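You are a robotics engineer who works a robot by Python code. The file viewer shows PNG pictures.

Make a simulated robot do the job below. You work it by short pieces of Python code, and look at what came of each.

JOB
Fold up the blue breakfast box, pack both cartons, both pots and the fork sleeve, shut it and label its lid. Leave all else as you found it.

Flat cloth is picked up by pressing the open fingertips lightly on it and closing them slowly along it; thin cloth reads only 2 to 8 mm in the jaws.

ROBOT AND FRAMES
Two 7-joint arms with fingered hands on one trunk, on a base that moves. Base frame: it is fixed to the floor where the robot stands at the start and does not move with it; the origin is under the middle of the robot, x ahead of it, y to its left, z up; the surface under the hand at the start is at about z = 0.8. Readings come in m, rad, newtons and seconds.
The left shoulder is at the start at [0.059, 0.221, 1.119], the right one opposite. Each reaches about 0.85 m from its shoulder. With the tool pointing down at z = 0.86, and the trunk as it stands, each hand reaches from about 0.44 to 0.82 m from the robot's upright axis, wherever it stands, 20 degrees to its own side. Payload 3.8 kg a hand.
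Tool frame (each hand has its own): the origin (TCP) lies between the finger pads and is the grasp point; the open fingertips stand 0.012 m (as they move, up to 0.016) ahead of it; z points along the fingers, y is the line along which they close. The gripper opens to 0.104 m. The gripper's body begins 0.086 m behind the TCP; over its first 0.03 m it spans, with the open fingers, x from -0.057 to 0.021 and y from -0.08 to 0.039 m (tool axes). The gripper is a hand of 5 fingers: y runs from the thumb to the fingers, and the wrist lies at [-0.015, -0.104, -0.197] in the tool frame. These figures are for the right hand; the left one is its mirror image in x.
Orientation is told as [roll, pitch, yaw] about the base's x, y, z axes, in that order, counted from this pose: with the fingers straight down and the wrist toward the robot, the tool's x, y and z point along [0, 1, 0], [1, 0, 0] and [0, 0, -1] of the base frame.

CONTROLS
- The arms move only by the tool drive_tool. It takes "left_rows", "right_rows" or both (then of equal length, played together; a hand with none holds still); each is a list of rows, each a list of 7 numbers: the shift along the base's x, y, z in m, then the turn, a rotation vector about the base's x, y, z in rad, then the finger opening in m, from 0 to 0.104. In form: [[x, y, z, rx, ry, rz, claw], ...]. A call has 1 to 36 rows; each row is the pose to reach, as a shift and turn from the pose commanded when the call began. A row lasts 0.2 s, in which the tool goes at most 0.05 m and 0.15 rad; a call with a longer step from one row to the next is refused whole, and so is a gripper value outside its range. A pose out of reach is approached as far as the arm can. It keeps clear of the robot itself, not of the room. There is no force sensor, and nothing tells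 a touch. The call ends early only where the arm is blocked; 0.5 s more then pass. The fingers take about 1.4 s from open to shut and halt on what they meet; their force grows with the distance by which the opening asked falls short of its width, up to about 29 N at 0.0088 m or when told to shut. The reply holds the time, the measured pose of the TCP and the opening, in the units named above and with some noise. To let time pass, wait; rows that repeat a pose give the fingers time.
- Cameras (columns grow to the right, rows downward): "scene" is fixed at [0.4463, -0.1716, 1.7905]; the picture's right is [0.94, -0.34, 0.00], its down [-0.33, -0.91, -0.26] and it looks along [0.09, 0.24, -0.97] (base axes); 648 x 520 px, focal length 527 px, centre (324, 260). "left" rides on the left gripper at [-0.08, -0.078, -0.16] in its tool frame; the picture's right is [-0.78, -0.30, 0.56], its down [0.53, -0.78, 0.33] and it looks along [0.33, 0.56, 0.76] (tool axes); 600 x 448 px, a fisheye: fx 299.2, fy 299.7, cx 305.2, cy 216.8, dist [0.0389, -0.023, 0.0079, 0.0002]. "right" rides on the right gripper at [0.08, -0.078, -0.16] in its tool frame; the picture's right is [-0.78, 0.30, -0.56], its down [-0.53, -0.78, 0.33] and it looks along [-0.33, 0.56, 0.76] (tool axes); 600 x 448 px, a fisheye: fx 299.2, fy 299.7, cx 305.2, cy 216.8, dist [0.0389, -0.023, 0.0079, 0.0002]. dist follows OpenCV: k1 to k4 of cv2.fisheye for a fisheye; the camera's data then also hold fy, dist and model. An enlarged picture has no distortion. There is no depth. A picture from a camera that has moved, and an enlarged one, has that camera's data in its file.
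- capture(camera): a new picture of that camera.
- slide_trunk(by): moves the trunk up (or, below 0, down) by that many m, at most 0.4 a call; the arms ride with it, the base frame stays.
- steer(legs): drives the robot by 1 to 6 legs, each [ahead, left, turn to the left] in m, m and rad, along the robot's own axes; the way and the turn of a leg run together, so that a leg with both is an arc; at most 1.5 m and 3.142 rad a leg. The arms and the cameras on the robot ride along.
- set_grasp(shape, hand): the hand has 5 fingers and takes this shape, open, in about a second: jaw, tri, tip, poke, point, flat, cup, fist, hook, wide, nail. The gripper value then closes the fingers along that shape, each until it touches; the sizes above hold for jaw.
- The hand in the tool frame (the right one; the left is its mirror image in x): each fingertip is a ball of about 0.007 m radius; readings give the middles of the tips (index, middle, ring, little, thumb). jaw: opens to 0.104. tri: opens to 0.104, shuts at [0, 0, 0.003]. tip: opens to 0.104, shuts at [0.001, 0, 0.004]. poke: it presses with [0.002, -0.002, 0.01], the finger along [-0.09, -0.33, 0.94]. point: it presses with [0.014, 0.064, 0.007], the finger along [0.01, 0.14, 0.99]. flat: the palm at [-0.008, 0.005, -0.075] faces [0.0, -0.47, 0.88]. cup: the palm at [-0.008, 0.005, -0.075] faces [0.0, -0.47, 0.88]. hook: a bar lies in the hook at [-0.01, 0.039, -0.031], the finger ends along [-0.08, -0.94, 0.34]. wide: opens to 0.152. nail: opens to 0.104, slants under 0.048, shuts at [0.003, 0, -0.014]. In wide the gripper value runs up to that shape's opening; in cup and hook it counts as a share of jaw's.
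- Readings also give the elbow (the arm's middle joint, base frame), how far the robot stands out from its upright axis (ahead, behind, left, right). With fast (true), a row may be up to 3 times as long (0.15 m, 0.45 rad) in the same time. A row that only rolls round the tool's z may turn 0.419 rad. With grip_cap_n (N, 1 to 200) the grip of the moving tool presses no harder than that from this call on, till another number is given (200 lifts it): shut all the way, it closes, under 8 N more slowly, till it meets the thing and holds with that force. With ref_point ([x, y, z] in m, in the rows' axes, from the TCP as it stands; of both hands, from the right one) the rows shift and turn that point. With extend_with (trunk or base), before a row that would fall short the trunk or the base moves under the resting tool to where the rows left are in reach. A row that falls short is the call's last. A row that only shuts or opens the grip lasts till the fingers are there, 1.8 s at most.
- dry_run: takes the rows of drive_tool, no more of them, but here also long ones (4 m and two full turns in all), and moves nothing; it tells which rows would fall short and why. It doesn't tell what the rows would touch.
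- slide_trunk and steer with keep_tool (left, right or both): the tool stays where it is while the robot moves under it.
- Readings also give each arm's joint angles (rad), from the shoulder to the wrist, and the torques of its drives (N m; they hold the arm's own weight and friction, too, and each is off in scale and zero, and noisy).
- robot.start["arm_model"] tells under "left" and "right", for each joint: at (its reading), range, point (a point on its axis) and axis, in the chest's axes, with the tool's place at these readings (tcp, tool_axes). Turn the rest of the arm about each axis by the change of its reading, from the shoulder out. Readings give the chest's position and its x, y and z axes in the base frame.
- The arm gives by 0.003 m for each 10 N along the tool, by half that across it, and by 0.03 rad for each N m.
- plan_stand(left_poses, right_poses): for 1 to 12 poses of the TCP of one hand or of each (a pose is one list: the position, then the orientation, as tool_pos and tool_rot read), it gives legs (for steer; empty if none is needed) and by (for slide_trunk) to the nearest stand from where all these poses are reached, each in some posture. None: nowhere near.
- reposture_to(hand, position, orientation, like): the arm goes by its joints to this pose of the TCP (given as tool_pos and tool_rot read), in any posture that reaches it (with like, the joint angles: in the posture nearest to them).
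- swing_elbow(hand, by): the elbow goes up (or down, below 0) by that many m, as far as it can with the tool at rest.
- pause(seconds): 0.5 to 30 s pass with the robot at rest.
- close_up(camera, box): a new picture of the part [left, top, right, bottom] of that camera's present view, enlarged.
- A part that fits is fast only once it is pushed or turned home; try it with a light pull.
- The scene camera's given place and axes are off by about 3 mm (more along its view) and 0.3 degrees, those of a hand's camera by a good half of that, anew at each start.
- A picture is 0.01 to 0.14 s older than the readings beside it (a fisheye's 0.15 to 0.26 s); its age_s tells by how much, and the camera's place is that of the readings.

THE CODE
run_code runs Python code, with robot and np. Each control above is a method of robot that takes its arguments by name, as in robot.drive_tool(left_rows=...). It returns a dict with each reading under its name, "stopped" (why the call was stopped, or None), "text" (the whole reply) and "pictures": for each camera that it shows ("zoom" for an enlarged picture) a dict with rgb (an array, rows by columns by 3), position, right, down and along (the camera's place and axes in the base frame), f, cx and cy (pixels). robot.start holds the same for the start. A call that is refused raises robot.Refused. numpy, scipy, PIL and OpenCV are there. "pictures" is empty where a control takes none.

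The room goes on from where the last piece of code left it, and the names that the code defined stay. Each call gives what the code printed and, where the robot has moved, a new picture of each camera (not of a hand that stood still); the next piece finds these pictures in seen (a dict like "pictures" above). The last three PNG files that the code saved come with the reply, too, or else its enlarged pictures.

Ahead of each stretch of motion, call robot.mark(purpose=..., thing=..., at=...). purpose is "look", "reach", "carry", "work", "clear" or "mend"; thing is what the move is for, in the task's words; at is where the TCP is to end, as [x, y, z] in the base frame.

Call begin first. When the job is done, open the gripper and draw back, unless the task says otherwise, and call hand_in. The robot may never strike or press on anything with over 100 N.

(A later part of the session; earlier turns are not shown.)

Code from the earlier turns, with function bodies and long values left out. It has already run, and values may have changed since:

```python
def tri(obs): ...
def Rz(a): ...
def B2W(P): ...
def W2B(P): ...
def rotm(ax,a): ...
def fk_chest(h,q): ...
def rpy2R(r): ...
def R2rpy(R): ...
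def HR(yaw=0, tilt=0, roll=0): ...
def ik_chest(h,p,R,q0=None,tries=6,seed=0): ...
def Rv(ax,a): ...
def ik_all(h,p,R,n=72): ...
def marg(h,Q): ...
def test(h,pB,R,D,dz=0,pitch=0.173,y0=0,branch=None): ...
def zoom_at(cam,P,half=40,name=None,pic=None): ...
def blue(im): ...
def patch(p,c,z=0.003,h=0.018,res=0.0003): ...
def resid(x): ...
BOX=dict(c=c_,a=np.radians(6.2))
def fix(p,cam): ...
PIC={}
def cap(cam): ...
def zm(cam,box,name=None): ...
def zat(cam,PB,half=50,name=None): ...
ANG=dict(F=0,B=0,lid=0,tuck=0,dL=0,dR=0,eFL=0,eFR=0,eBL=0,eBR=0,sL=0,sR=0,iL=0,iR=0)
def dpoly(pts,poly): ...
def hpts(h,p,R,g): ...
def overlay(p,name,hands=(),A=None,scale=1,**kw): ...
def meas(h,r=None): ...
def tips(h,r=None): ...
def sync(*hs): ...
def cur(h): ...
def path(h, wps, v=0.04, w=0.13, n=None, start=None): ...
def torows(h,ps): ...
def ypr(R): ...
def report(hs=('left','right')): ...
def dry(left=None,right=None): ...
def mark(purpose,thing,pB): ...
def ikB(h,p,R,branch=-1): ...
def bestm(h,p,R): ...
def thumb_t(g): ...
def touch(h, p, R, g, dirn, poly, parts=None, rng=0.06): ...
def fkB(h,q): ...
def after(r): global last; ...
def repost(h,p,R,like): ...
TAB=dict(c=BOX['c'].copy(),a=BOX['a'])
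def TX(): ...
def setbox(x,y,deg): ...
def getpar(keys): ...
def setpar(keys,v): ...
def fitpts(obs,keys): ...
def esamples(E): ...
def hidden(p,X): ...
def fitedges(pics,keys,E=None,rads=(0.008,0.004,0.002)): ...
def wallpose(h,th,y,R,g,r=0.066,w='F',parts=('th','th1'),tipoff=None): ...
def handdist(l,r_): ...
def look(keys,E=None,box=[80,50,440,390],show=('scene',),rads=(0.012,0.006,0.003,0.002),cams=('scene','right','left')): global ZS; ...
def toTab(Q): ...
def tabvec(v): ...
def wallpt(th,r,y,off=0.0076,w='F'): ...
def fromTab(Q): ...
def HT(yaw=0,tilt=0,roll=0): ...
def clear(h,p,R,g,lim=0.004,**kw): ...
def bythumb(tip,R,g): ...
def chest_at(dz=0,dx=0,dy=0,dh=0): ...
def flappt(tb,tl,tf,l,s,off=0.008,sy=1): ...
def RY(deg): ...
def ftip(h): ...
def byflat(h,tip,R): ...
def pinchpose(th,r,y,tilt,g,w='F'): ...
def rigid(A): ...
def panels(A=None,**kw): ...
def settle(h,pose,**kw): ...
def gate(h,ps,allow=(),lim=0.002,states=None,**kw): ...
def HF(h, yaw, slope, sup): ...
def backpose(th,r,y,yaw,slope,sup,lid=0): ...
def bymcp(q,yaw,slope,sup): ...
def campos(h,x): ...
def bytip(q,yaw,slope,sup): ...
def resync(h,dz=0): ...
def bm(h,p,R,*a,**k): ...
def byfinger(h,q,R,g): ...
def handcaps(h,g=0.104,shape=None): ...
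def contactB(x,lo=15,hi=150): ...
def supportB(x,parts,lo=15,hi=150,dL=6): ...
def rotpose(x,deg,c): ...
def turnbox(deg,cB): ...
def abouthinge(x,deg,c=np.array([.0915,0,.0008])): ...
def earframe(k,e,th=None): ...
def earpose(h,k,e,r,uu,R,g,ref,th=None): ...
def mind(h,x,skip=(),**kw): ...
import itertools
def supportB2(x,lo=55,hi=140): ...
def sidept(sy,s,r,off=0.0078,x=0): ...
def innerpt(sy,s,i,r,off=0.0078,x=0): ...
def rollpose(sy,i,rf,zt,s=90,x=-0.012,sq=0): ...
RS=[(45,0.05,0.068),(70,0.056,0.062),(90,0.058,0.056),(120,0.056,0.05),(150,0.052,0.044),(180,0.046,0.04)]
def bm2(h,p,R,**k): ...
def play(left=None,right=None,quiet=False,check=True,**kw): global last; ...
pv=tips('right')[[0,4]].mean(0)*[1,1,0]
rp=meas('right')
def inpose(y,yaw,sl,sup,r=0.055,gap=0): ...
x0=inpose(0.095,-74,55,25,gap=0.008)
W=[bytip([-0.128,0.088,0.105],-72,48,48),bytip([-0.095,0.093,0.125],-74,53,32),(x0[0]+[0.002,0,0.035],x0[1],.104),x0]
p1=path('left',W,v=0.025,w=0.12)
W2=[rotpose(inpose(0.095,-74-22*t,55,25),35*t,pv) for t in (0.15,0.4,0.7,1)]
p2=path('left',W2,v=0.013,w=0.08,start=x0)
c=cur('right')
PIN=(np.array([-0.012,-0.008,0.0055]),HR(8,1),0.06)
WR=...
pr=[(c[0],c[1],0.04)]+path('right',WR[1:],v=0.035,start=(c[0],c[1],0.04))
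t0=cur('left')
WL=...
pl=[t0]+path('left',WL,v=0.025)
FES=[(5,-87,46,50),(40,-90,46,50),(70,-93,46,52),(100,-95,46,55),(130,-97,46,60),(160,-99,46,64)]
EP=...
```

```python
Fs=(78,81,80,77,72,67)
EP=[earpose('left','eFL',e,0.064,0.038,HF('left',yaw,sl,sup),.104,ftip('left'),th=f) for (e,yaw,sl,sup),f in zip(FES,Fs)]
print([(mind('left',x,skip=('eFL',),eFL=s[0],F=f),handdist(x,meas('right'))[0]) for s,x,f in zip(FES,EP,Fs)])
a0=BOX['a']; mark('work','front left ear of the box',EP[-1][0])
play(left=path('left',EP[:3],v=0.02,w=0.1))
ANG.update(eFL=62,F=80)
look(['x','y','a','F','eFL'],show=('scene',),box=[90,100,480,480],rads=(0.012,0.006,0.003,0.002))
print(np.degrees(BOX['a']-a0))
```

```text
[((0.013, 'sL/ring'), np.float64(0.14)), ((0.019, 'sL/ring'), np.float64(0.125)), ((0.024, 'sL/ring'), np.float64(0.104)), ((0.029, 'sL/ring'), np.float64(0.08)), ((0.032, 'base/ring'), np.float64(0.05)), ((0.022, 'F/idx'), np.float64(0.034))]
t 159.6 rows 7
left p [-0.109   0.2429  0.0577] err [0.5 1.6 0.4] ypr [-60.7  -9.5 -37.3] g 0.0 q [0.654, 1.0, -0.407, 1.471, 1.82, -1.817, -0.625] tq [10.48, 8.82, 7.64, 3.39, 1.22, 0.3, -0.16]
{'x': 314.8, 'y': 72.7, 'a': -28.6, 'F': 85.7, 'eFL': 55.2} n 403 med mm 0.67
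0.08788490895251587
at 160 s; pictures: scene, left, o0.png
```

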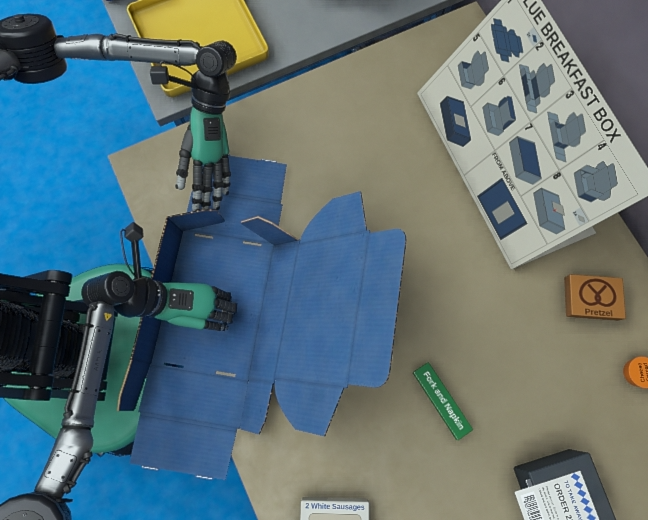

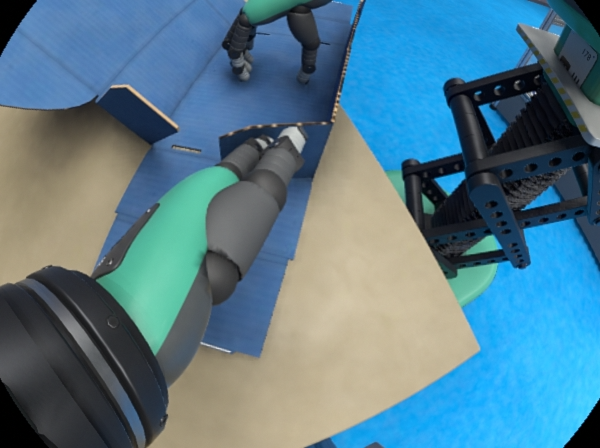

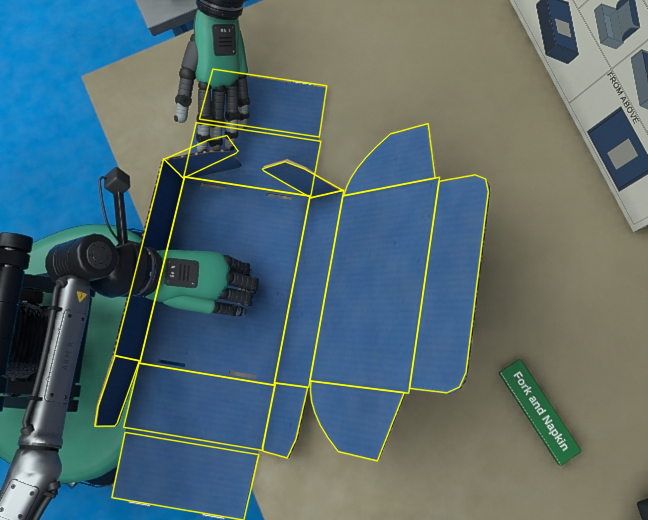

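```python
Fs=(78,81,80,84,78,70)
EP=[earpose('left','eFL',e,0.064,0.036,HF('left',yaw,sl,sup),.104,ftip('left'),th=f) for (e,yaw,sl,sup),f in zip(FES,Fs)]
play(left=path('left',EP[3:],v=0.02,w=0.1))
ANG.update(eFL=152,F=70)
look(['x','y','a','F','eFL','eFR'],show=('scene','right'),box=[90,100,480,480],rads=(0.012,0.006,0.003,0.002))
```

```text
t 162.3 rows 7
left p [-0.1373  0.1545  0.0666] err [ 1.3  0.7 -1.3] ypr [-60.6 -14.5 -45.3] g 0.0 q [0.597, 0.958, -0.442, 1.707, 1.852, -1.768, -0.283] tq [9.88, 6.82, 6.59, 3.29, 0.85, -0.06, -0.2]
{'x': 315.0, 'y': 72.8, 'a': -28.7, 'F': 68.3, 'eFL': 153.1, 'eFR': -3.1} n 354 med mm 0.59
at 163 s; pictures: scene, left, o0.png, o1.png
```

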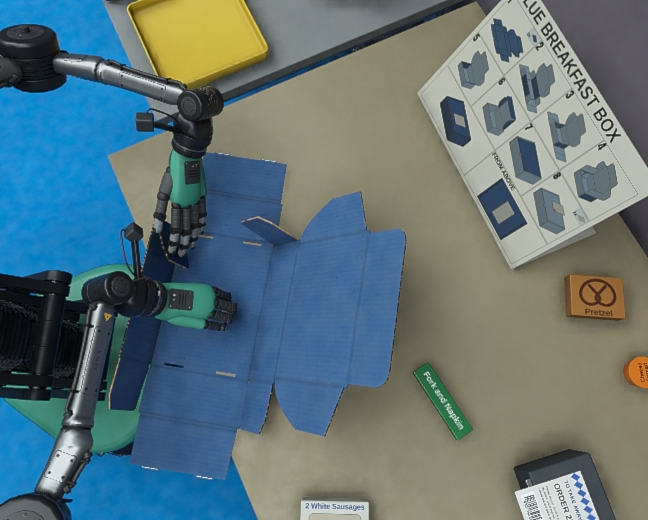

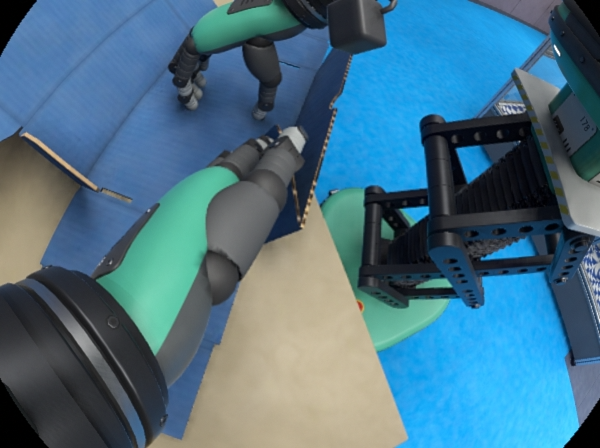

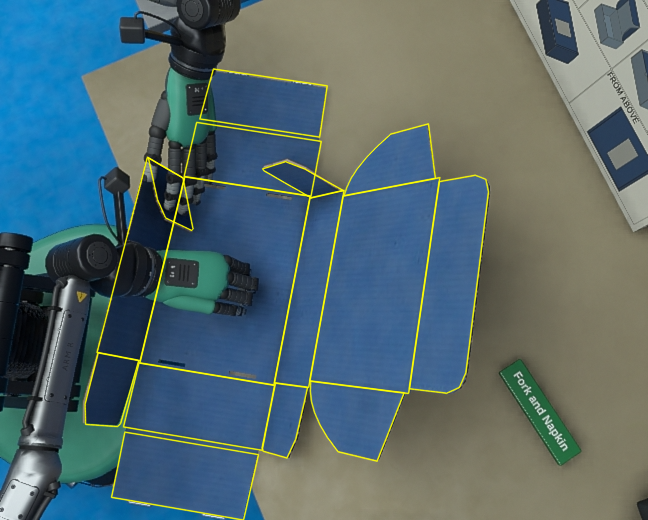

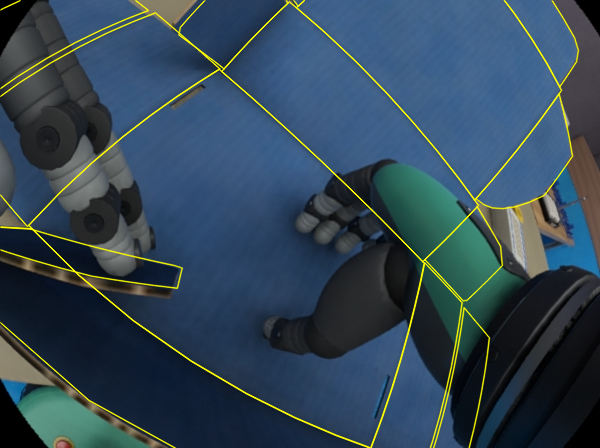

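```python
ANG.update(eFL=80,F=70)
for yaw,sl in itertools.product((-55,-70,-85),(22,28)):
    a=np.array([np.cos(np.radians(yaw)),np.sin(np.radians(yaw)),0]); q=np.array([-0.045,0.255,0.0135])
    x=bytip(q,yaw,sl,8); x0=bytip(q-a*0.075+[0,0,0.003],yaw,sl,8)
    print(yaw,sl,mind('left',x,skip=('iL',),pitch=20),mind('left',x0),bm2('left',*x[:2]),bm2('left',*x0[:2]),clear('left',*x,lim=0.03,pitch=20))
```

```text
-55 22 (-0.02, 'tray/neck') (-0.023, 'tray/neck') 0.69 0.58 ['iL/lit1 21', 'table/ring -3', 'grey/neck 7', 'tray/neck -20']
-55 28 (-0.002, 'table/ring') (-0.004, 'tray/neck') 0.76 0.65 ['iL/lit1 15', 'table/ring -2', 'grey/neck 26', 'tray/neck -0']
-70 22 (-0.016, 'tray/neck') (-0.023, 'tray/neck') 0.53 0.34 ['iL/lit1 15', 'table/ring -3', 'grey/neck 7', 'tray/neck -16']
-70 28 (-0.002, 'table/ring') (-0.004, 'tray/neck') 0.56 0.41 ['iL/lit1 11', 'table/ring -2', 'grey/neck 26', 'tray/neck 3']
-85 22 (-0.01, 'tray/wrist') (-0.023, 'tray/neck') 0.25 -1 ['iL/lit1 6', 'table/ring -3', 'grey/neck 8', 'tray/wrist -10']
-85 28 (-0.002, 'table/ring') (-0.004, 'tray/neck') 0.36 -1 ['iL/lit 2', 'table/ring -2', 'grey/neck 28', 'tray/neck 15']
at 163 s; pictures: none, as the robot has not moved
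```

```python
for yaw,sl in itertools.product((-20,-35,-50,-65),(28,33,37)):
    a=np.array([np.cos(np.radians(yaw)),np.sin(np.radians(yaw)),0]); q=np.array([-0.04,0.25,0.0145])
    x=bytip(q,yaw,sl,0); x0=bytip(q-a*0.08+[0,0,0.003],yaw,sl,0)
    f=lambda x,**k:[c for c in clear('left',*x,lim=0.025,**k) if not c.startswith('table')]
    N,Q,rr=hpts('left',*x); s=next(s for s in np.arange(45,0,-1.) if min((dpoly(Q,panels(sL=s)[k])-rr).min() for k in('sL','iL'))<0)
    print(yaw,sl,f(x,pitch=24),f(x0),bm2('left',*x[:2]),bm2('left',*x0[:2]),'rests',s)
```

```text
-20 28 ['iL/lit1 19'] ['iL/mid 22'] 0.41 0.38 rests 23.0
-20 33 ['iL/lit1 13'] ['iL/mid 22'] 0.37 0.33 rests 25.0
-20 37 ['iL/lit1 9'] ['iL/mid 22'] 0.34 0.29 rests 26.0
-35 28 ['iL/lit1 15', 'tray/neck 16'] ['iL/mid 14', 'tray/palm 5'] 0.64 0.67 rests 20.0
-35 33 ['iL/lit1 10'] ['iL/mid 14', 'tray/palm 16'] 0.59 0.62 rests 22.0
-35 37 ['iL/lit1 5'] ['iL/mid 14', 'tray/palm 24'] 0.55 0.58 rests 24.0
-50 28 ['iL/lit1 12', 'tray/neck 5'] ['iL/mid 6', 'grey/th2 22', 'tray/neck -3'] 0.87 0.7 rests 19.0
-50 33 ['iL/lit1 6', 'tray/neck 21'] ['iL/mid 6', 'tray/th2 9'] 0.84 0.68 rests 21.0
-50 37 ['iL/lit1 2'] ['iL/mid 6', 'tray/th2 18'] 0.8 0.66 rests 22.0
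-65 28 ['iL/lit1 6', 'tray/neck 7'] ['iL/mid 14', 'grey/th1 20', 'tray/th2 -7'] 0.68 0.53 rests 17.0
-65 33 ['iL/lit1 2', 'tray/neck 22'] ['iL/mid 14', 'tray/th2 3'] 0.68 0.57 rests 19.0
-65 37 ['iL/lit1 -2'] ['iL/mid 14', 'tray/th2 12'] 0.75 0.62 rests 20.0
at 163 s; pictures: none, as the robot has not moved
```

```python
a=np.array([np.cos(np.radians(-35)),np.sin(np.radians(-35)),0]); qin=np.array([-0.04,0.25,0.0155])
XIN=bytip(qin,-35,35,0); XPRE=bytip(qin-a*0.085+[0,0,0.003],-35,35,0)
WL=[bytip([-0.042,0.11,0.055],-97,46,60),bytip([-0.035,0.175,0.068],-88,45,48),bytip([-0.06,0.245,0.062],-62,41,24),bytip([-0.1,0.29,0.04],-42,37,6),XPRE]
pl=path('left',WL,v=0.03,w=0.13)
c=cur('right'); PR=pinchpose(71,0.058,-0.005,14,0.05)
WR=[(c[0]+[0,0,0.05],c[1],0.06),(np.array([-0.05,-0.006,0.113]),HR(7,6),0.055),(PR[0]+[-0.004,0,0.055],HR(5,12),0.05)]
pr=[c]*4+path('right',WR,v=0.03)
for i in range(max(len(pl),len(pr))):
    l=pl[min(i,len(pl)-1)]; r_=pr[min(i,len(pr)-1)]
    print(i,mind('left',l),'|',mind('right',r_),handdist(l,r_))
mark('reach','left side flap and front wall of the box',XPRE[0])
if min(mind('left',l)[0] for l in pl[4:])>0.002:
    play(left=pl,right=pr)
    look(['x','y','a','F','B','eFL','eBL','eFR'],show=('scene','right','left'),box=[90,100,480,480],rads=(0.012,0.006,0.003,0.002)); print(tips('left').round(3))
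```

```text
0 (-0.009, 'eFL/ring1') | (-0.008, 'base/th') (np.float64(0.036), 'th', 'cam')
1 (-0.009, 'eFL/ring') | (-0.008, 'base/th') (np.float64(0.053), 'th', 'cam')
2 (-0.008, 'eFL/idx') | (-0.008, 'base/th') (np.float64(0.074), 'th', 'cam')
3 (0.009, 'eFL/idx') | (-0.008, 'base/th') (np.float64(0.099), 'th', 'cam')
4 (0.033, 'eFL/idx') | (0.006, 'base/th') (np.float64(0.124), 'th', 'cam')
5 (0.045, 'iL/ring') | (0.032, 'base/th') (np.float64(0.154), 'th', 'cam')
6 (0.041, 'iL/ring') | (0.05, 'F/th') (np.float64(0.186), 'th', 'cam')
7 (0.037, 'iL/ring') | (0.047, 'F/th') (np.float64(0.219), 'th', 'cam')
8 (0.031, 'iL/ring') | (0.036, 'F/th') (np.float64(0.243), 'th', 'cam')
9 (0.024, 'iL/ring') | (0.022, 'F/th') (np.float64(0.258), 'th', 'cam')
10 (0.018, 'table/ring') | (0.02, 'F/th') (np.float64(0.274), 'th', 'cam')
11 (0.007, 'table/ring') | (0.029, 'F/th') (np.float64(0.275), 'cam', 'cam')
t 166.0 rows 12
left p [-0.1973  0.3467 -0.0236] err [-1.8  0.5 -1.1] ypr [-35.1  13.   -0.2] g 0.0 q [-0.623, 0.66, 0.764, 1.911, 1.726, -1.171, -1.204] tq [0.17, 8.27, 6.65, 4.19, 0.95, 0.42, -0.03]
right p [-0.1146 -0.0052  0.1141] err [ 0.5 -0.2  0.5] ypr [ 5.  12.3  0.1] g 0.0505 q [1.567, 0.176, -1.651, 2.21, 0.588, -1.937, 1.901] tq [11.71, -0.46, 7.38, 0.84, -0.82, -0.31, 0.1]
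{'x': 314.2, 'y': 72.6, 'a': -28.7, 'F': 68.0, 'B': 50.4, 'eFL': 81.6, 'eBL': 77.7, 'eFR': -3.3} n 500 med mm 0.6
[[-0.132  0.287  0.021]
 [-0.11   0.3    0.02 ]
 [-0.105  0.323  0.022]
 [-0.11   0.355  0.029]
 [-0.183  0.29   0.035]]
at 166 s; pictures: scene, right, left, o0.png, o1.png, o2.png
```

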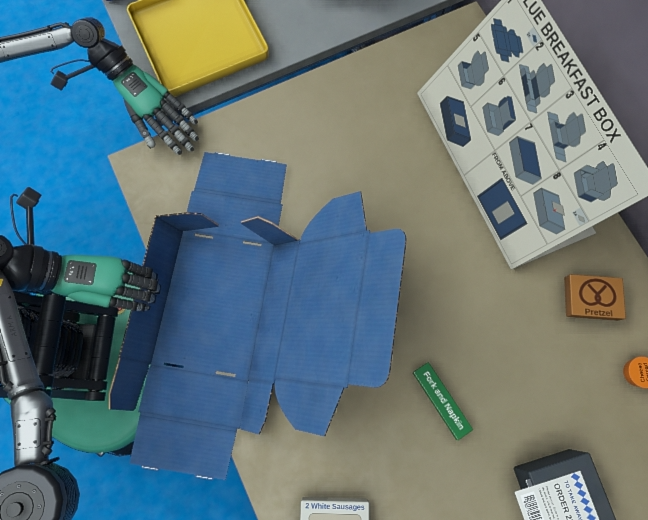

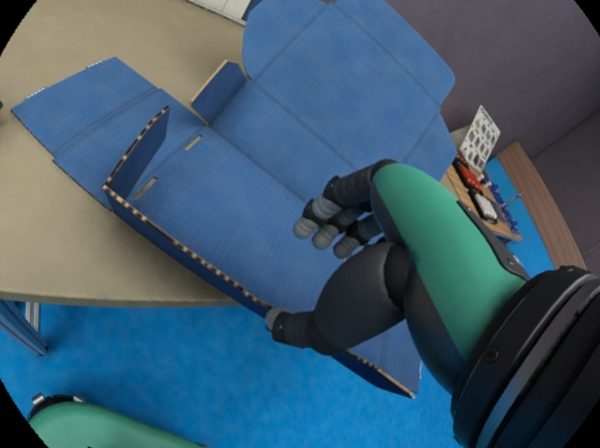

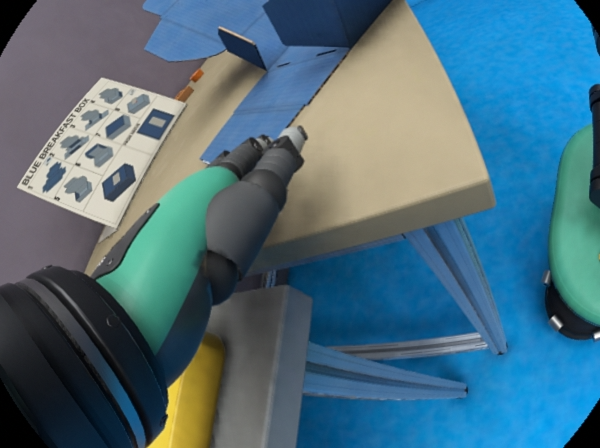

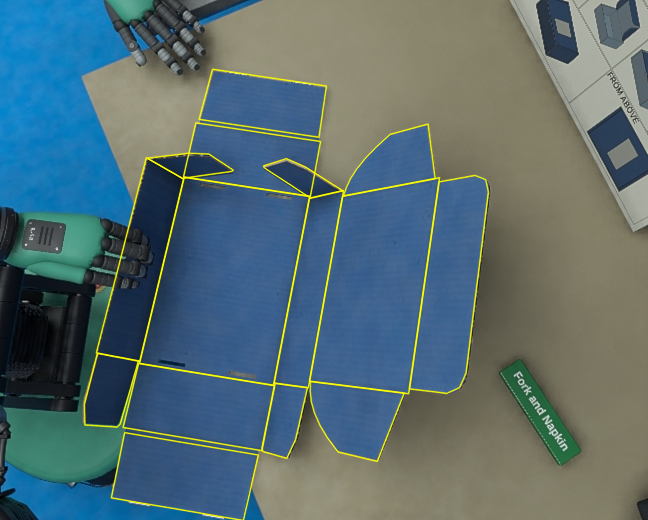

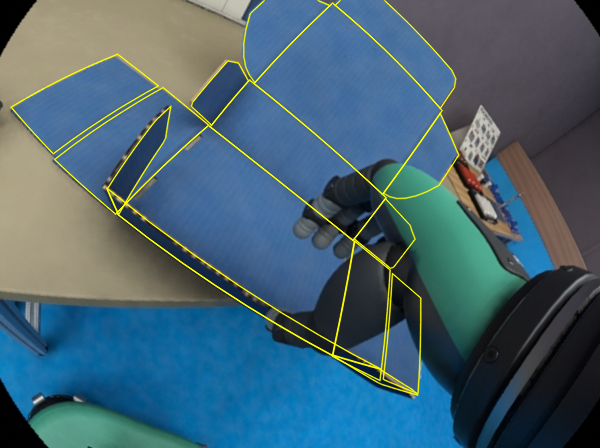

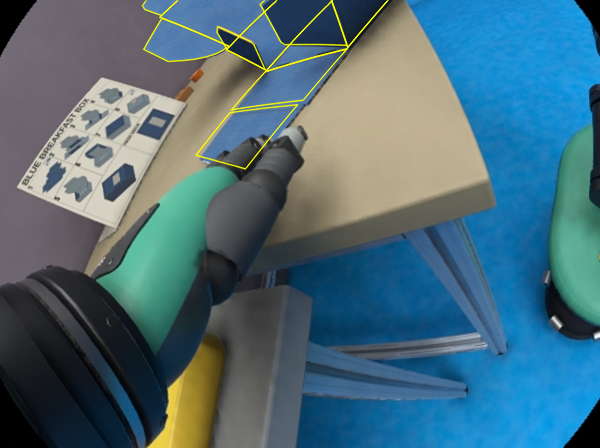

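```python
ANG.update(F=68,eFL=81,eBL=79)
PR=pinchpose(68,0.058,-0.005,15,0.045); PR=(PR[0],HR(1,15),0.045)
pr=path('right',[PR+(0.022,)],v=0.03)+[(PR[0],PR[1],0.0)]
print([mind('right',x) for x in pr])
LIFT=[abouthinge((PR[0],PR[1],0.0),-d,np.array([.0915,0,0])) for d in (7,13,19)]
print([(x[0].round(3),ypr(x[1])) for x in LIFT])
p2=path('right',LIFT,v=0.016,w=0.08,start=pr[-1])
mark('work','front of the box lifted for the left side flap',LIFT[-1][0])
if play(right=pr+p2):
    ANG.update(pitch=19)
    look(['x','y','a','pitch','roll','F','B','eFL','eBL','sL'],show=('scene','right','left'),box=[90,100,480,480],rads=(0.012,0.006,0.003,0.002))
```

```text
[(0.02, 'F/th'), (0.013, 'F/th'), (0.018, 'F/th'), (0.02, 'F/idx'), (-0.009, 'F/th')]
[(array([-0.105, -0.005,  0.082]), array([1. , 8. , 0.1])), (array([-0.096, -0.005,  0.102]), array([1. , 2. , 0.2])), (array([-0.084, -0.005,  0.121]), array([ 1. , -4. ,  0.3]))]
t 170.9 rows 11
right p [-0.0845 -0.0043  0.1225] err [-0.5  0.7  1.3] ypr [ 1.2 -4.   0.2] g 0.0002 q [1.597, 0.244, -1.503, 2.033, 0.915, -1.799, 1.775] tq [13.01, -0.91, 7.29, 0.8, -0.66, -0.23, 0.22]
{'x': 306.7, 'y': 72.5, 'a': -31.8, 'pitch': 19.0, 'roll': -0.1, 'F': 75.1, 'B': 49.9, 'eFL': 82.3, 'eBL': 78.0, 'sL': 0.3} n 517 med mm 0.62
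at 171 s; pictures: scene, right, o0.png, o1.png, o2.png
```

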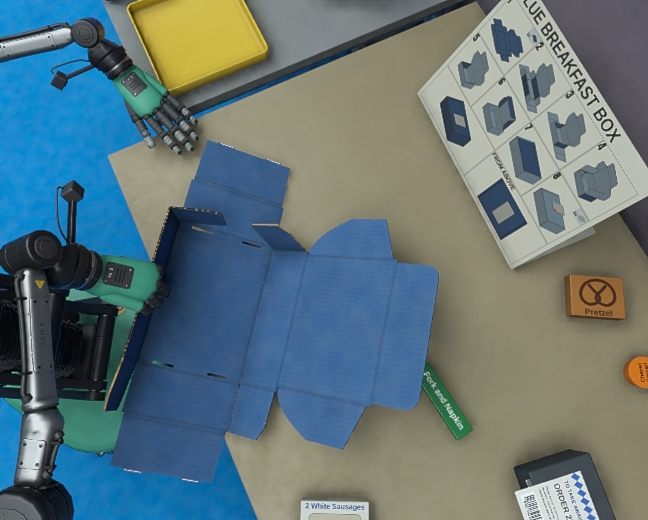

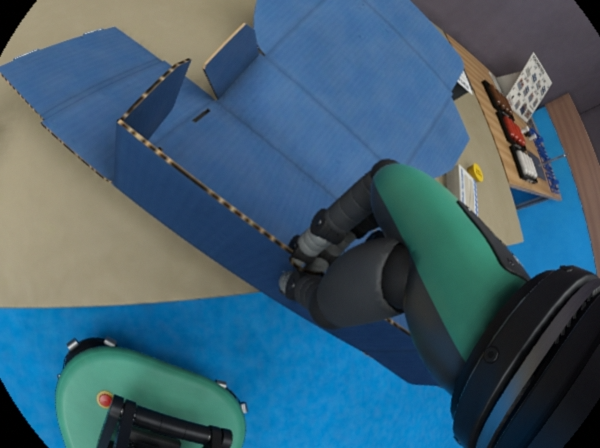

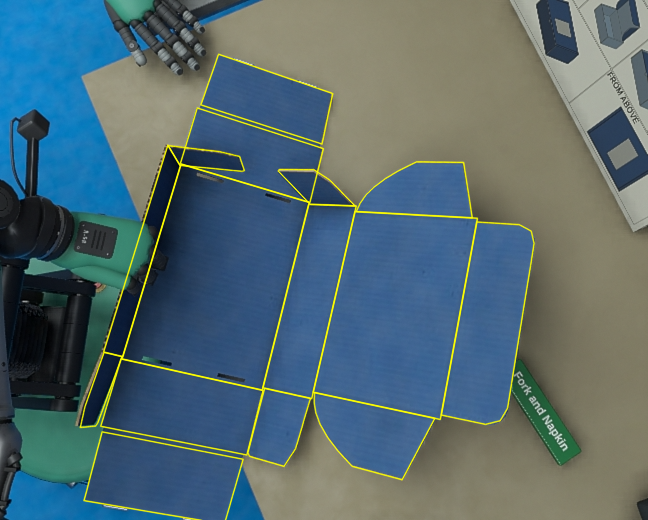

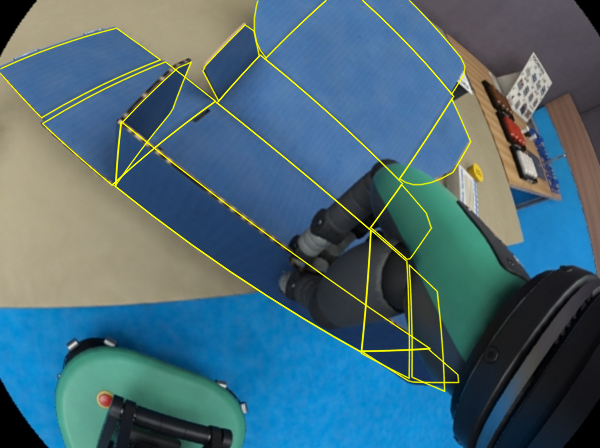

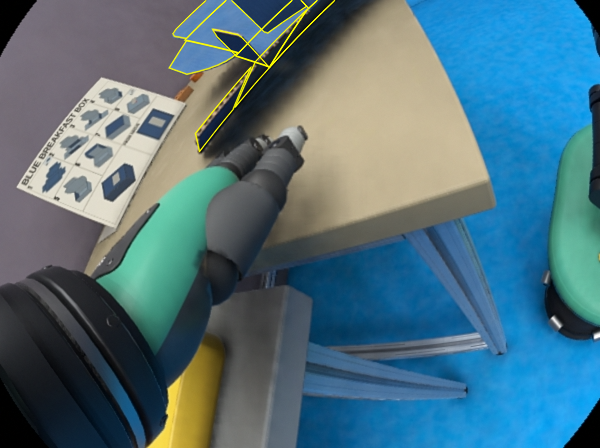

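```python
print(toTab(np.zeros(3)),np.degrees(BOX['a']-TAB['a']))
print([bm2('left',*rollpose(1,*s)[:2]) for s in RS],[bm2('right',*rollpose(-1,*s)[:2]) for s in RS])
for q,yaw,sl in (([-0.045,0.255,0.0155],-40,34),([-0.04,0.25,0.0155],-45,32),([-0.04,0.25,0.0155],-50,32)):
    x=bytip(q,yaw,sl,4); ps=path('left',[x],v=0.02)
    N,Q,rr=hpts('left',*x); s=next(s for s in np.arange(45,0,-1.) if min((dpoly(Q,panels(sL=s,pitch=0)[k])-rr).min() for k in('sL','iL'))<0)
    print([[c for c in clear('left',*p,lim=0.015) if not c.startswith('table')] for p in ps],s,clear('left',*x,lim=0.002,sL=s,pitch=0))
print(meas('right')[0])
```

```text
[-0.05151868 -0.10833939  0.        ] -37.958779500249065
[0.33, 0.47, 0.58, 0.69, 0.79, 0.84] [0.68, 0.58, 0.55, 0.55, 0.57, 0.58]
[[], [], [], [], ['iL/ring1 10'], ['iL/ring1 7']] 22.0 ['iL/idx1 -2']
[[], [], [], ['iL/ring1 14', 'tray/neck 14'], ['iL/lit1 8'], ['iL/lit 4']] 22.0 ['iL/idx1 -2', 'table/ring 2']
[[], [], ['tray/neck 14'], ['iL/ring1 13', 'tray/neck 14'], ['iL/ring1 7'], ['iL/lit 4']] 21.0 ['iL/idx1 -3', 'table/ring 2']
[-0.07786651 -0.00497033  0.1225    ]
at 171 s; pictures: none, as the robot has not moved
```

```python
XIN=bytip([-0.036,0.25,0.016],-43,33,4)
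pl=path('left',[XIN],v=0.022)
print([[c for c in clear('left',*p,lim=0.012) if not c.startswith('table')] for p in pl])
c=cur('right'); DOWN=[]
for t in (0.35,0.7,1):
    x=abouthinge(c,19*t,np.array([.0915,0,0])); DOWN.append((x[0]+np.array([0.014,-0.012,-0.0005])*t,Rz(np.radians(4*t))@x[1],0.0))
print([(x[0].round(4),ypr(x[1])) for x in DOWN])
pr=[c]*(len(pl)-1)+path('right',DOWN,v=0.016,w=0.08)
mark('work','left side flap of the box',XIN[0])
if play(left=pl,right=pr):
    w=B2W([0.014,-0.008,0]); setbox(w[0],w[1],np.degrees(BOX['a'])+2); ANG.update(pitch=0,roll=0,sL=20)
    look(['x','y','a','F','B','eFL','eBL','sL','iL'],show=('scene','right','left'),box=[90,100,480,480],rads=(0.012,0.006,0.003,0.002)); print(tips('left').round(3))
```

```text
[[], [], [], [], ['iL/ring1 6'], ['iL/lit 3']]
[(array([-0.0854, -0.0098,  0.1007]), array([ 5.5,  2.6, -0.1])), (array([-0.0909, -0.014 ,  0.0788]), array([ 6.9,  9.3, -0.6])), (array([-0.0937, -0.0176,  0.0592]), array([ 8.2, 15. , -1. ]))]
t 173.7 rows 11
left p [-0.1175  0.3036 -0.0283] err [-0.5  0.2 -0.7] ypr [-40.1  14.8  -3.4] g 0.0 q [-0.278, 0.871, 0.391, 1.733, 1.772, -1.148, -1.168] tq [4.82, 10.23, 7.37, 4.2, 1.22, 0.5, -0.07]
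right p [-0.094  -0.0161  0.0585] err [-0.4  1.5 -0.7] ypr [ 8.1 15.2 -0.9] g 0.0002 q [1.576, 0.188, -1.847, 2.176, 0.469, -1.843, 1.997] tq [10.34, 0.08, 6.14, 1.19, -0.25, -0.39, -0.06]
{'x': 312.8, 'y': 60.5, 'a': -32.0, 'F': 77.3, 'B': 51.4, 'eFL': 83.7, 'eBL': 81.6, 'sL': 23.4, 'iL': -7.2} n 368 med mm 0.85
[[-0.07   0.247  0.02 ]
 [-0.049  0.256  0.016]
 [-0.042  0.28   0.018]
 [-0.044  0.312  0.023]
 [-0.122  0.255  0.034]]
at 174 s; pictures: scene, right, left, o0.png, o1.png, o2.png
```

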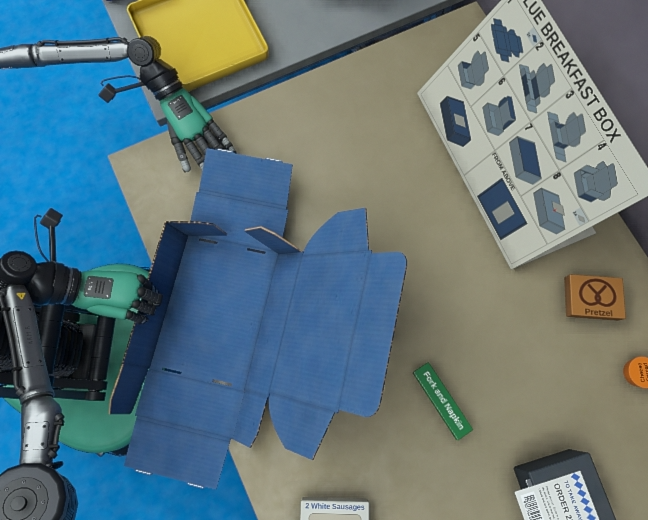

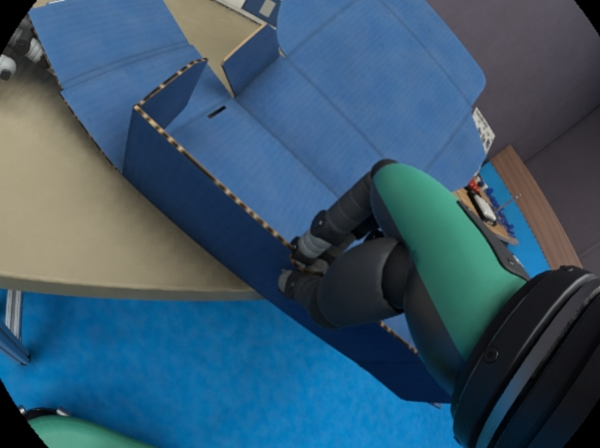

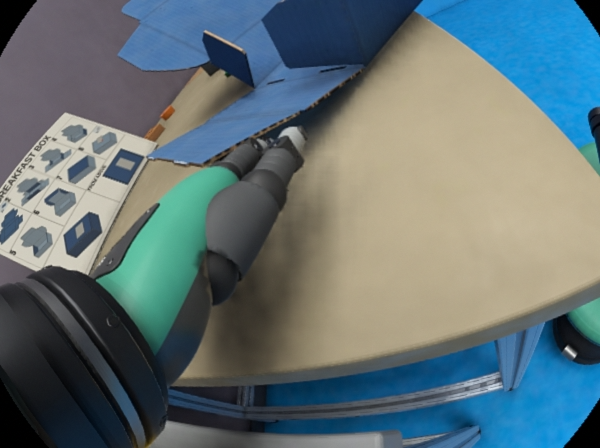

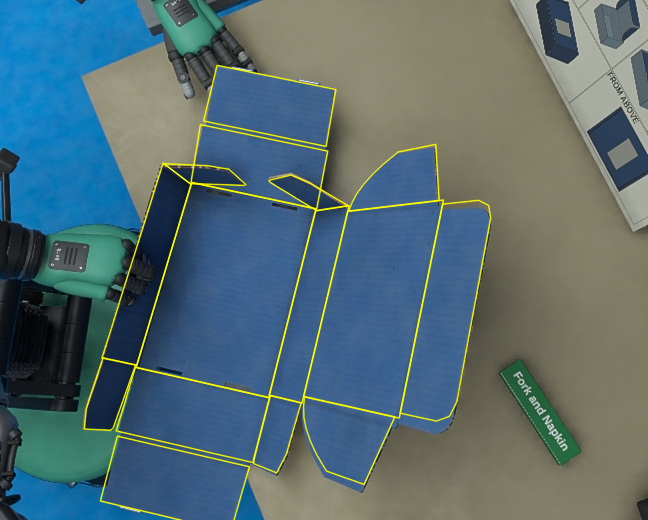

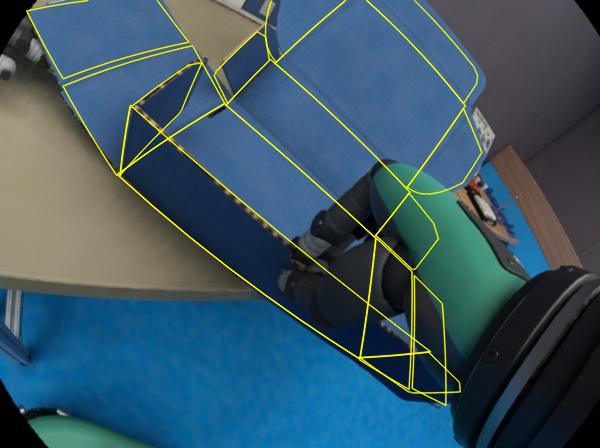

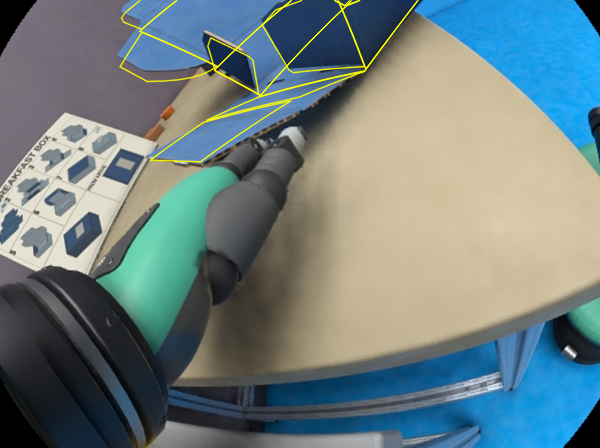

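```python
ANG.update(roll=3,sL=12,iL=2,B=50,eBL=79,eFL=81)
look(['x','y','a','roll','pitch','dz','F','B','eFL','eBL','sL','iL'],show=('scene','right','left'),box=[70,130,460,510],rads=(0.012,0.006,0.003,0.002)); print(tips('right').round(3))
P=panels(); print(P['base'].round(3), toTab(P['base']).round(3), toTab(P['iR']).round(3))
```

```text
{'x': 312.8, 'y': 58.1, 'a': -32.3, 'roll': 2.0, 'pitch': -3.4, 'dz': 4.4, 'F': 79.6, 'B': 48.6, 'eFL': 82.7, 'eBL': 79.7, 'sL': 12.3, 'iL': 5.4} n 489 med mm 0.46
[[-0.102 -0.     0.055]
 [-0.101 -0.019  0.057]
 [-0.103 -0.035  0.06 ]
 [-0.101 -0.049  0.071]
 [-0.114 -0.009  0.054]]
[[-0.091 -0.133 -0.006]
 [ 0.091 -0.133  0.005]
 [ 0.091  0.133  0.015]
 [-0.091  0.133  0.004]] [[-0.201 -0.17  -0.006]
 [-0.058 -0.284  0.005]
 [ 0.107 -0.076  0.015]
 [-0.035  0.038  0.004]] [[-0.255 -0.242 -0.009]
 [-0.303 -0.307 -0.011]
 [-0.168 -0.414 -0.001]
 [-0.116 -0.353  0.002]]
at 174 s; pictures: o0.png, o1.png, o2.png
```

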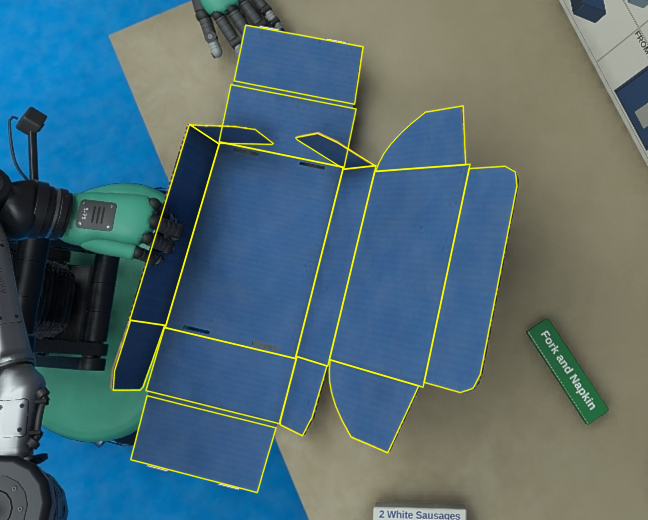

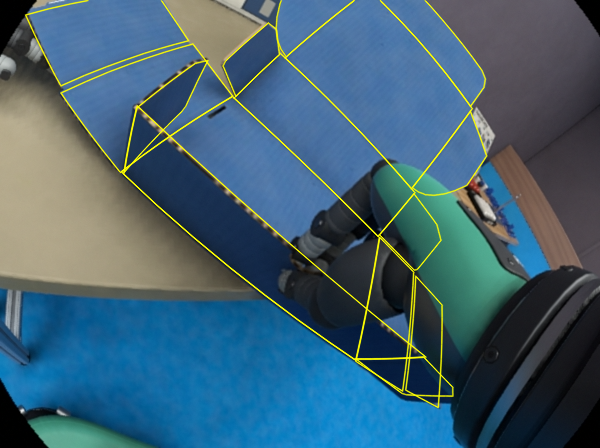

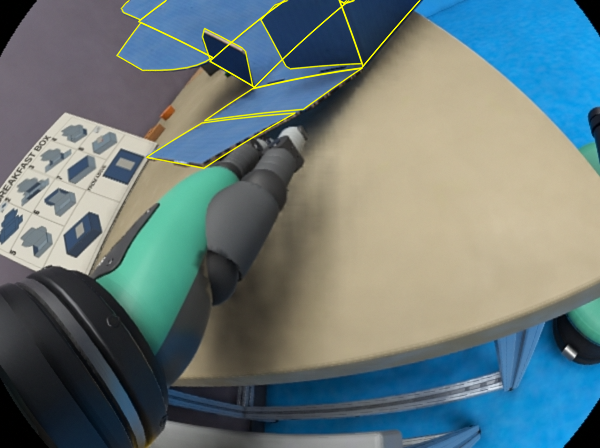

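```python
c=cur('right'); print(c[0].round(3),ypr(c[1]))
PIN=(np.array([-0.004,-0.008,0.0052]),HR(10,1),0.06)
WR=[(c[0]+[-0.012,0,0.052],c[1],0.048),(np.array([-0.055,-0.006,0.12]),HR(10,6),0.055),(np.array([-0.008,-0.008,0.075]),PIN[1],0.06),(PIN[0]+[0,0,0.028],PIN[1],0.06),PIN+(0.008,)]
pr=[(c[0],c[1],0.042)]+path('right',WR,v=0.035,start=(c[0],c[1],0.042))
print([mind('right',x) for x in pr])
mark('reach','base of the box',PIN[0])
if play(right=pr):
    ANG.update(pitch=0,roll=0,dz=0,sL=17,iL=7)
    look(['x','y','a','F','B','eFL','eBL','sL','iL'],show=('scene','right','left'),box=[70,130,460,510],rads=(0.012,0.006,0.003,0.002)); print(tips('left').round(3))
```

```text
[-0.106 -0.01   0.059] [ 8.8 15.  -1. ]
[(0.018, 'F/idx'), (0.016, 'F/idx'), (0.033, 'F/idx'), (0.024, 'F/th'), (0.034, 'F/th'), (0.047, 'F/th'), (0.048, 'base/idx'), (0.014, 'base/idx'), (0.001, 'base/idx'), (-0.008, 'base/idx'), (-0.008, 'base/th'), (-0.009, 'base/th')]
t 177.8 rows 12
right p [-0.0038 -0.0078  0.0089] err [0.2 0.2 3.7] ypr [ 9.9  1.8 -0.2] g 0.0621 q [1.491, 0.335, -1.733, 1.838, 0.611, -1.424, 1.649] tq [10.4, 0.71, 4.73, 0.09, 0.33, 0.01, 0.0]
{'x': 306.5, 'y': 57.6, 'a': -32.0, 'F': 79.1, 'B': 44.0, 'eFL': 83.8, 'eBL': 76.6, 'sL': -0.4, 'iL': 46.0} n 156 med mm 0.57
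[[-0.066  0.253  0.023]
 [-0.043  0.262  0.02 ]
 [-0.037  0.286  0.021]
 [-0.039  0.318  0.025]
 [-0.118  0.261  0.036]]
at 178 s; pictures: scene, right, left, o0.png, o1.png, o2.png
```

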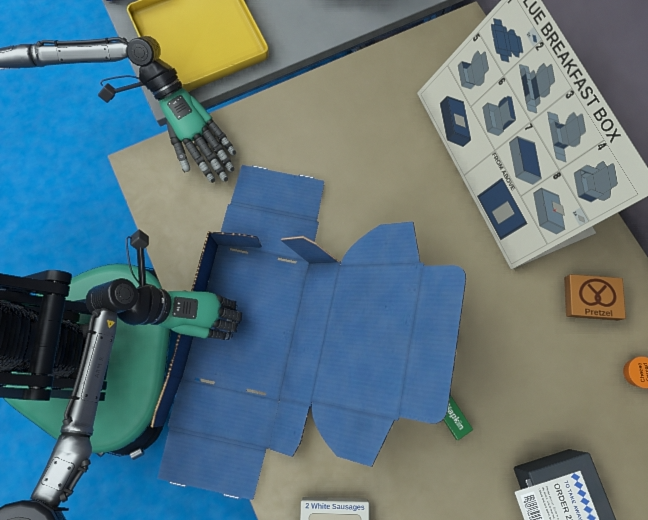

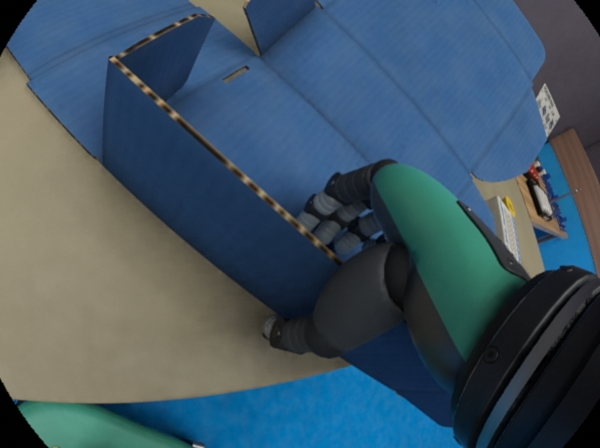

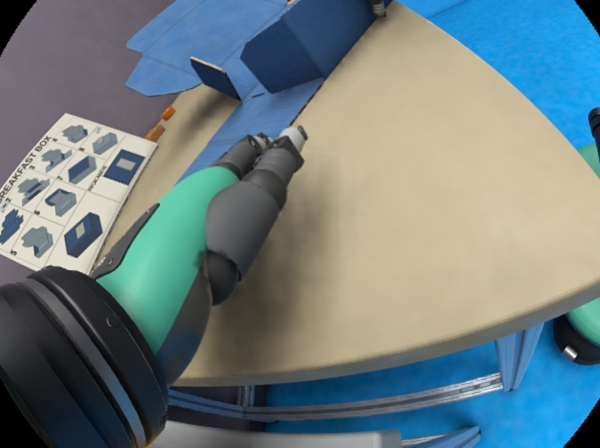

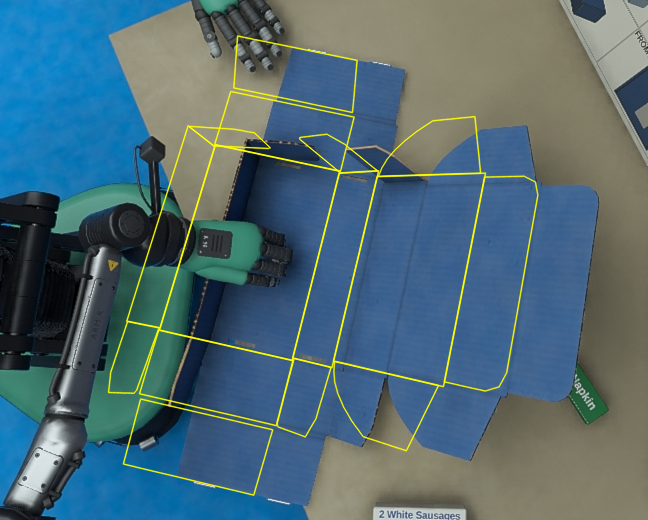

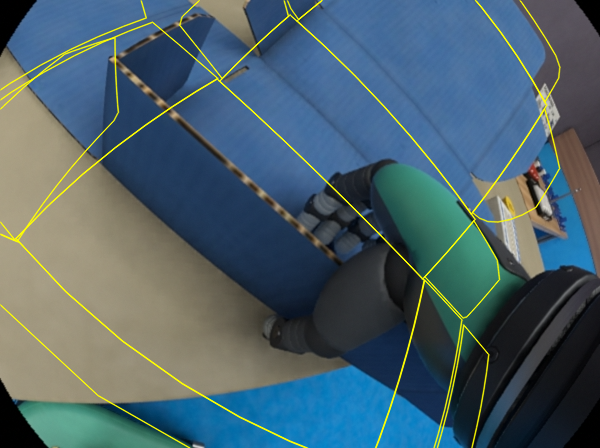

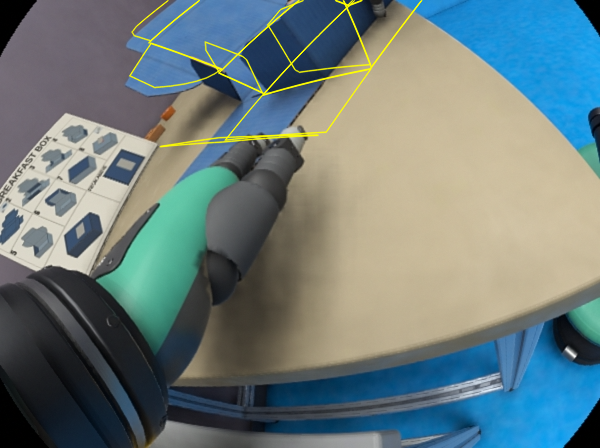

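```python
setbox(0.375,0.015,-31); ANG.update(F=85,B=50,eFL=82,eBL=79,sL=3,iL=0,lid=0)
obs=[(PIC['scene'],243,165,('iL',1)),(PIC['scene'],324,181,('iL',2)),(PIC['scene'],253,499,('iR',2)),(PIC['scene'],160,478,('iR',1))]
fitpts(obs,['x','y','a'])
look(['x','y','a','F','B','lid','eFL','eBL','sL','iL'],show=('scene','right','left'),box=[110,140,500,520],rads=(0.012,0.006,0.003,0.002))
print(toTab(np.zeros(3)),np.degrees(BOX['a']-TAB['a'])); print(tips('right').round(3),tips('left').round(3)); print(clear('right',*meas('right'),lim=0.015)); report()
```

```text
{'x': np.float64(365.2), 'y': np.float64(20.3), 'a': np.float64(-31.4)} res mm [3.4 3.8 3.6 3.7]
{'x': 363.8, 'y': 22.9, 'a': -31.4, 'F': 89.1, 'B': 44.0, 'lid': -1.8, 'eFL': 82.6, 'eBL': 80.8, 'sL': -1.4, 'iL': 2.9} n 456 med mm 0.46
[-0.00016252 -0.16383657  0.        ] -37.60553340051657
[[-0.032  0.007  0.006]
 [-0.027 -0.01   0.007]
 [-0.024 -0.026  0.01 ]
 [-0.021 -0.041  0.023]
 [-0.103 -0.01   0.004]] [[-0.13   0.253  0.023]
 [-0.107  0.263  0.02 ]
 [-0.101  0.286  0.021]
 [-0.103  0.318  0.025]
 [-0.182  0.262  0.036]]
['base/idx -4', 'F/th2 -20', 'table/th -2']
left p [-0.1894  0.3169 -0.0261] err [0.3 0.2 1.5] ypr [-40.5  14.9  -3.4] g 0.0961 q [-0.276, 0.869, 0.389, 1.73, 1.773, -1.148, -1.171] tq [4.4, 9.92, 6.84, 4.42, 0.93, 0.35, -0.08]
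right p [-0.0658 -0.0043  0.0089] err [0.2 0.1 3.7] ypr [ 9.   1.8 -0.2] g 0.0621 q [1.491, 0.335, -1.733, 1.838, 0.611, -1.424, 1.649] tq [10.4, 0.71, 4.73, 0.09, 0.33, 0.01, 0.0]
at 178 s; pictures: o0.png, o1.png, o2.png
```

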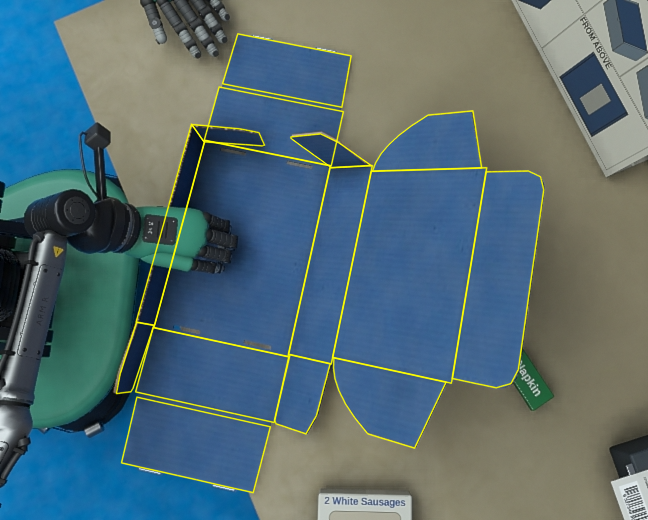

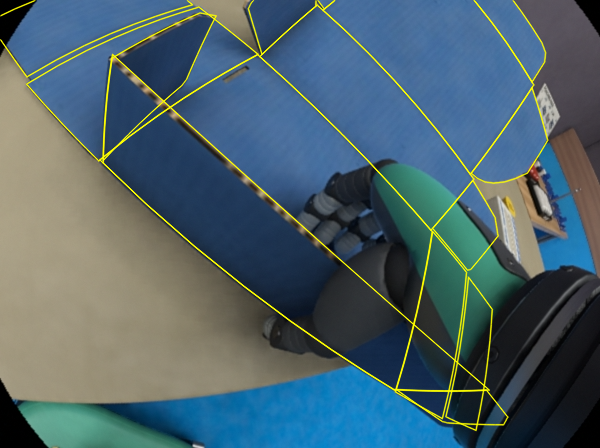

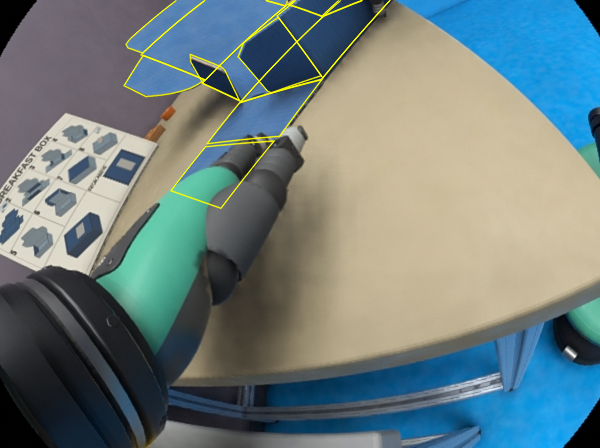

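```python
ANG.update(sL=0,iL=0,lid=-1)
c=cur('right'); print(c[0],ypr(c[1]))
PR=(np.array([-0.0925,-0.004,0.024]),HR(6,9),0.04)
print(clear('right',PR[0],PR[1],0.0,lim=0.012,F=85))
LIFT=[abouthinge((PR[0],PR[1],0.0),-d,np.array([.0915,0,0])) for d in (7,13,19)]
pr=path('right',[(c[0]+[-0.006,0,0.014],c[1],0.055),PR],v=0.014)+[(PR[0],PR[1],0.0)]
p2=path('right',LIFT,v=0.016,w=0.08,start=pr[-1]); dry(right=pr+p2)
for q,yaw,sl in (([-0.03,0.25,0.0155],-35,28),([-0.03,0.25,0.0155],-45,30),([-0.025,0.25,0.0155],-55,30)):
    x=bytip(q,yaw,sl,4); ps=path('left',[x],v=0.02)
    N,Q,rr=hpts('left',*x); s=next(s for s in np.arange(45,0,-1.) if min((dpoly(Q,panels(sL=s,pitch=0)[k])-rr).min() for k in('sL','iL'))<0)
    print([[c for c in clear('left',*p,lim=0.015,pitch=19) if not c.startswith('table')] for p in ps],s,clear('left',*x,lim=0.002,sL=s,pitch=0),bm2('left',*x[:2]))
```

```text
[-0.06598212 -0.00446209  0.0052    ] [9.1 1.  0. ]
['base/idx 11', 'F/th -8']
11 every row is in reach
right fingertips at the last pose, as now bent (base frame): [[0.331, 0.049, 0.877], [0.325, 0.034, 0.877], [0.318, 0.018, 0.879], [0.315, 0.002, 0.89], [0.263, 0.075, 0.889]]
[[], [], ['iL/lit1 13'], ['iL/lit1 8'], ['iL/lit1 5'], ['iL/lit1 3']] 22.0 ['iL/idx1 -1', 'table/ring 1'] 0.84
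[[], [], ['iL/lit1 12'], ['iL/lit1 8'], ['iL/lit 6'], ['iL/ring1 4']] 21.0 ['iL/idx1 -2', 'table/ring 1'] 0.92
[[], [], ['iL/lit1 11'], ['iL/ring1 8'], ['iL/ring1 3'], ['iL/ring1 0']] 20.0 ['iL/idx1 -2', 'table/ring 1'] 0.79
at 178 s; pictures: scene
```

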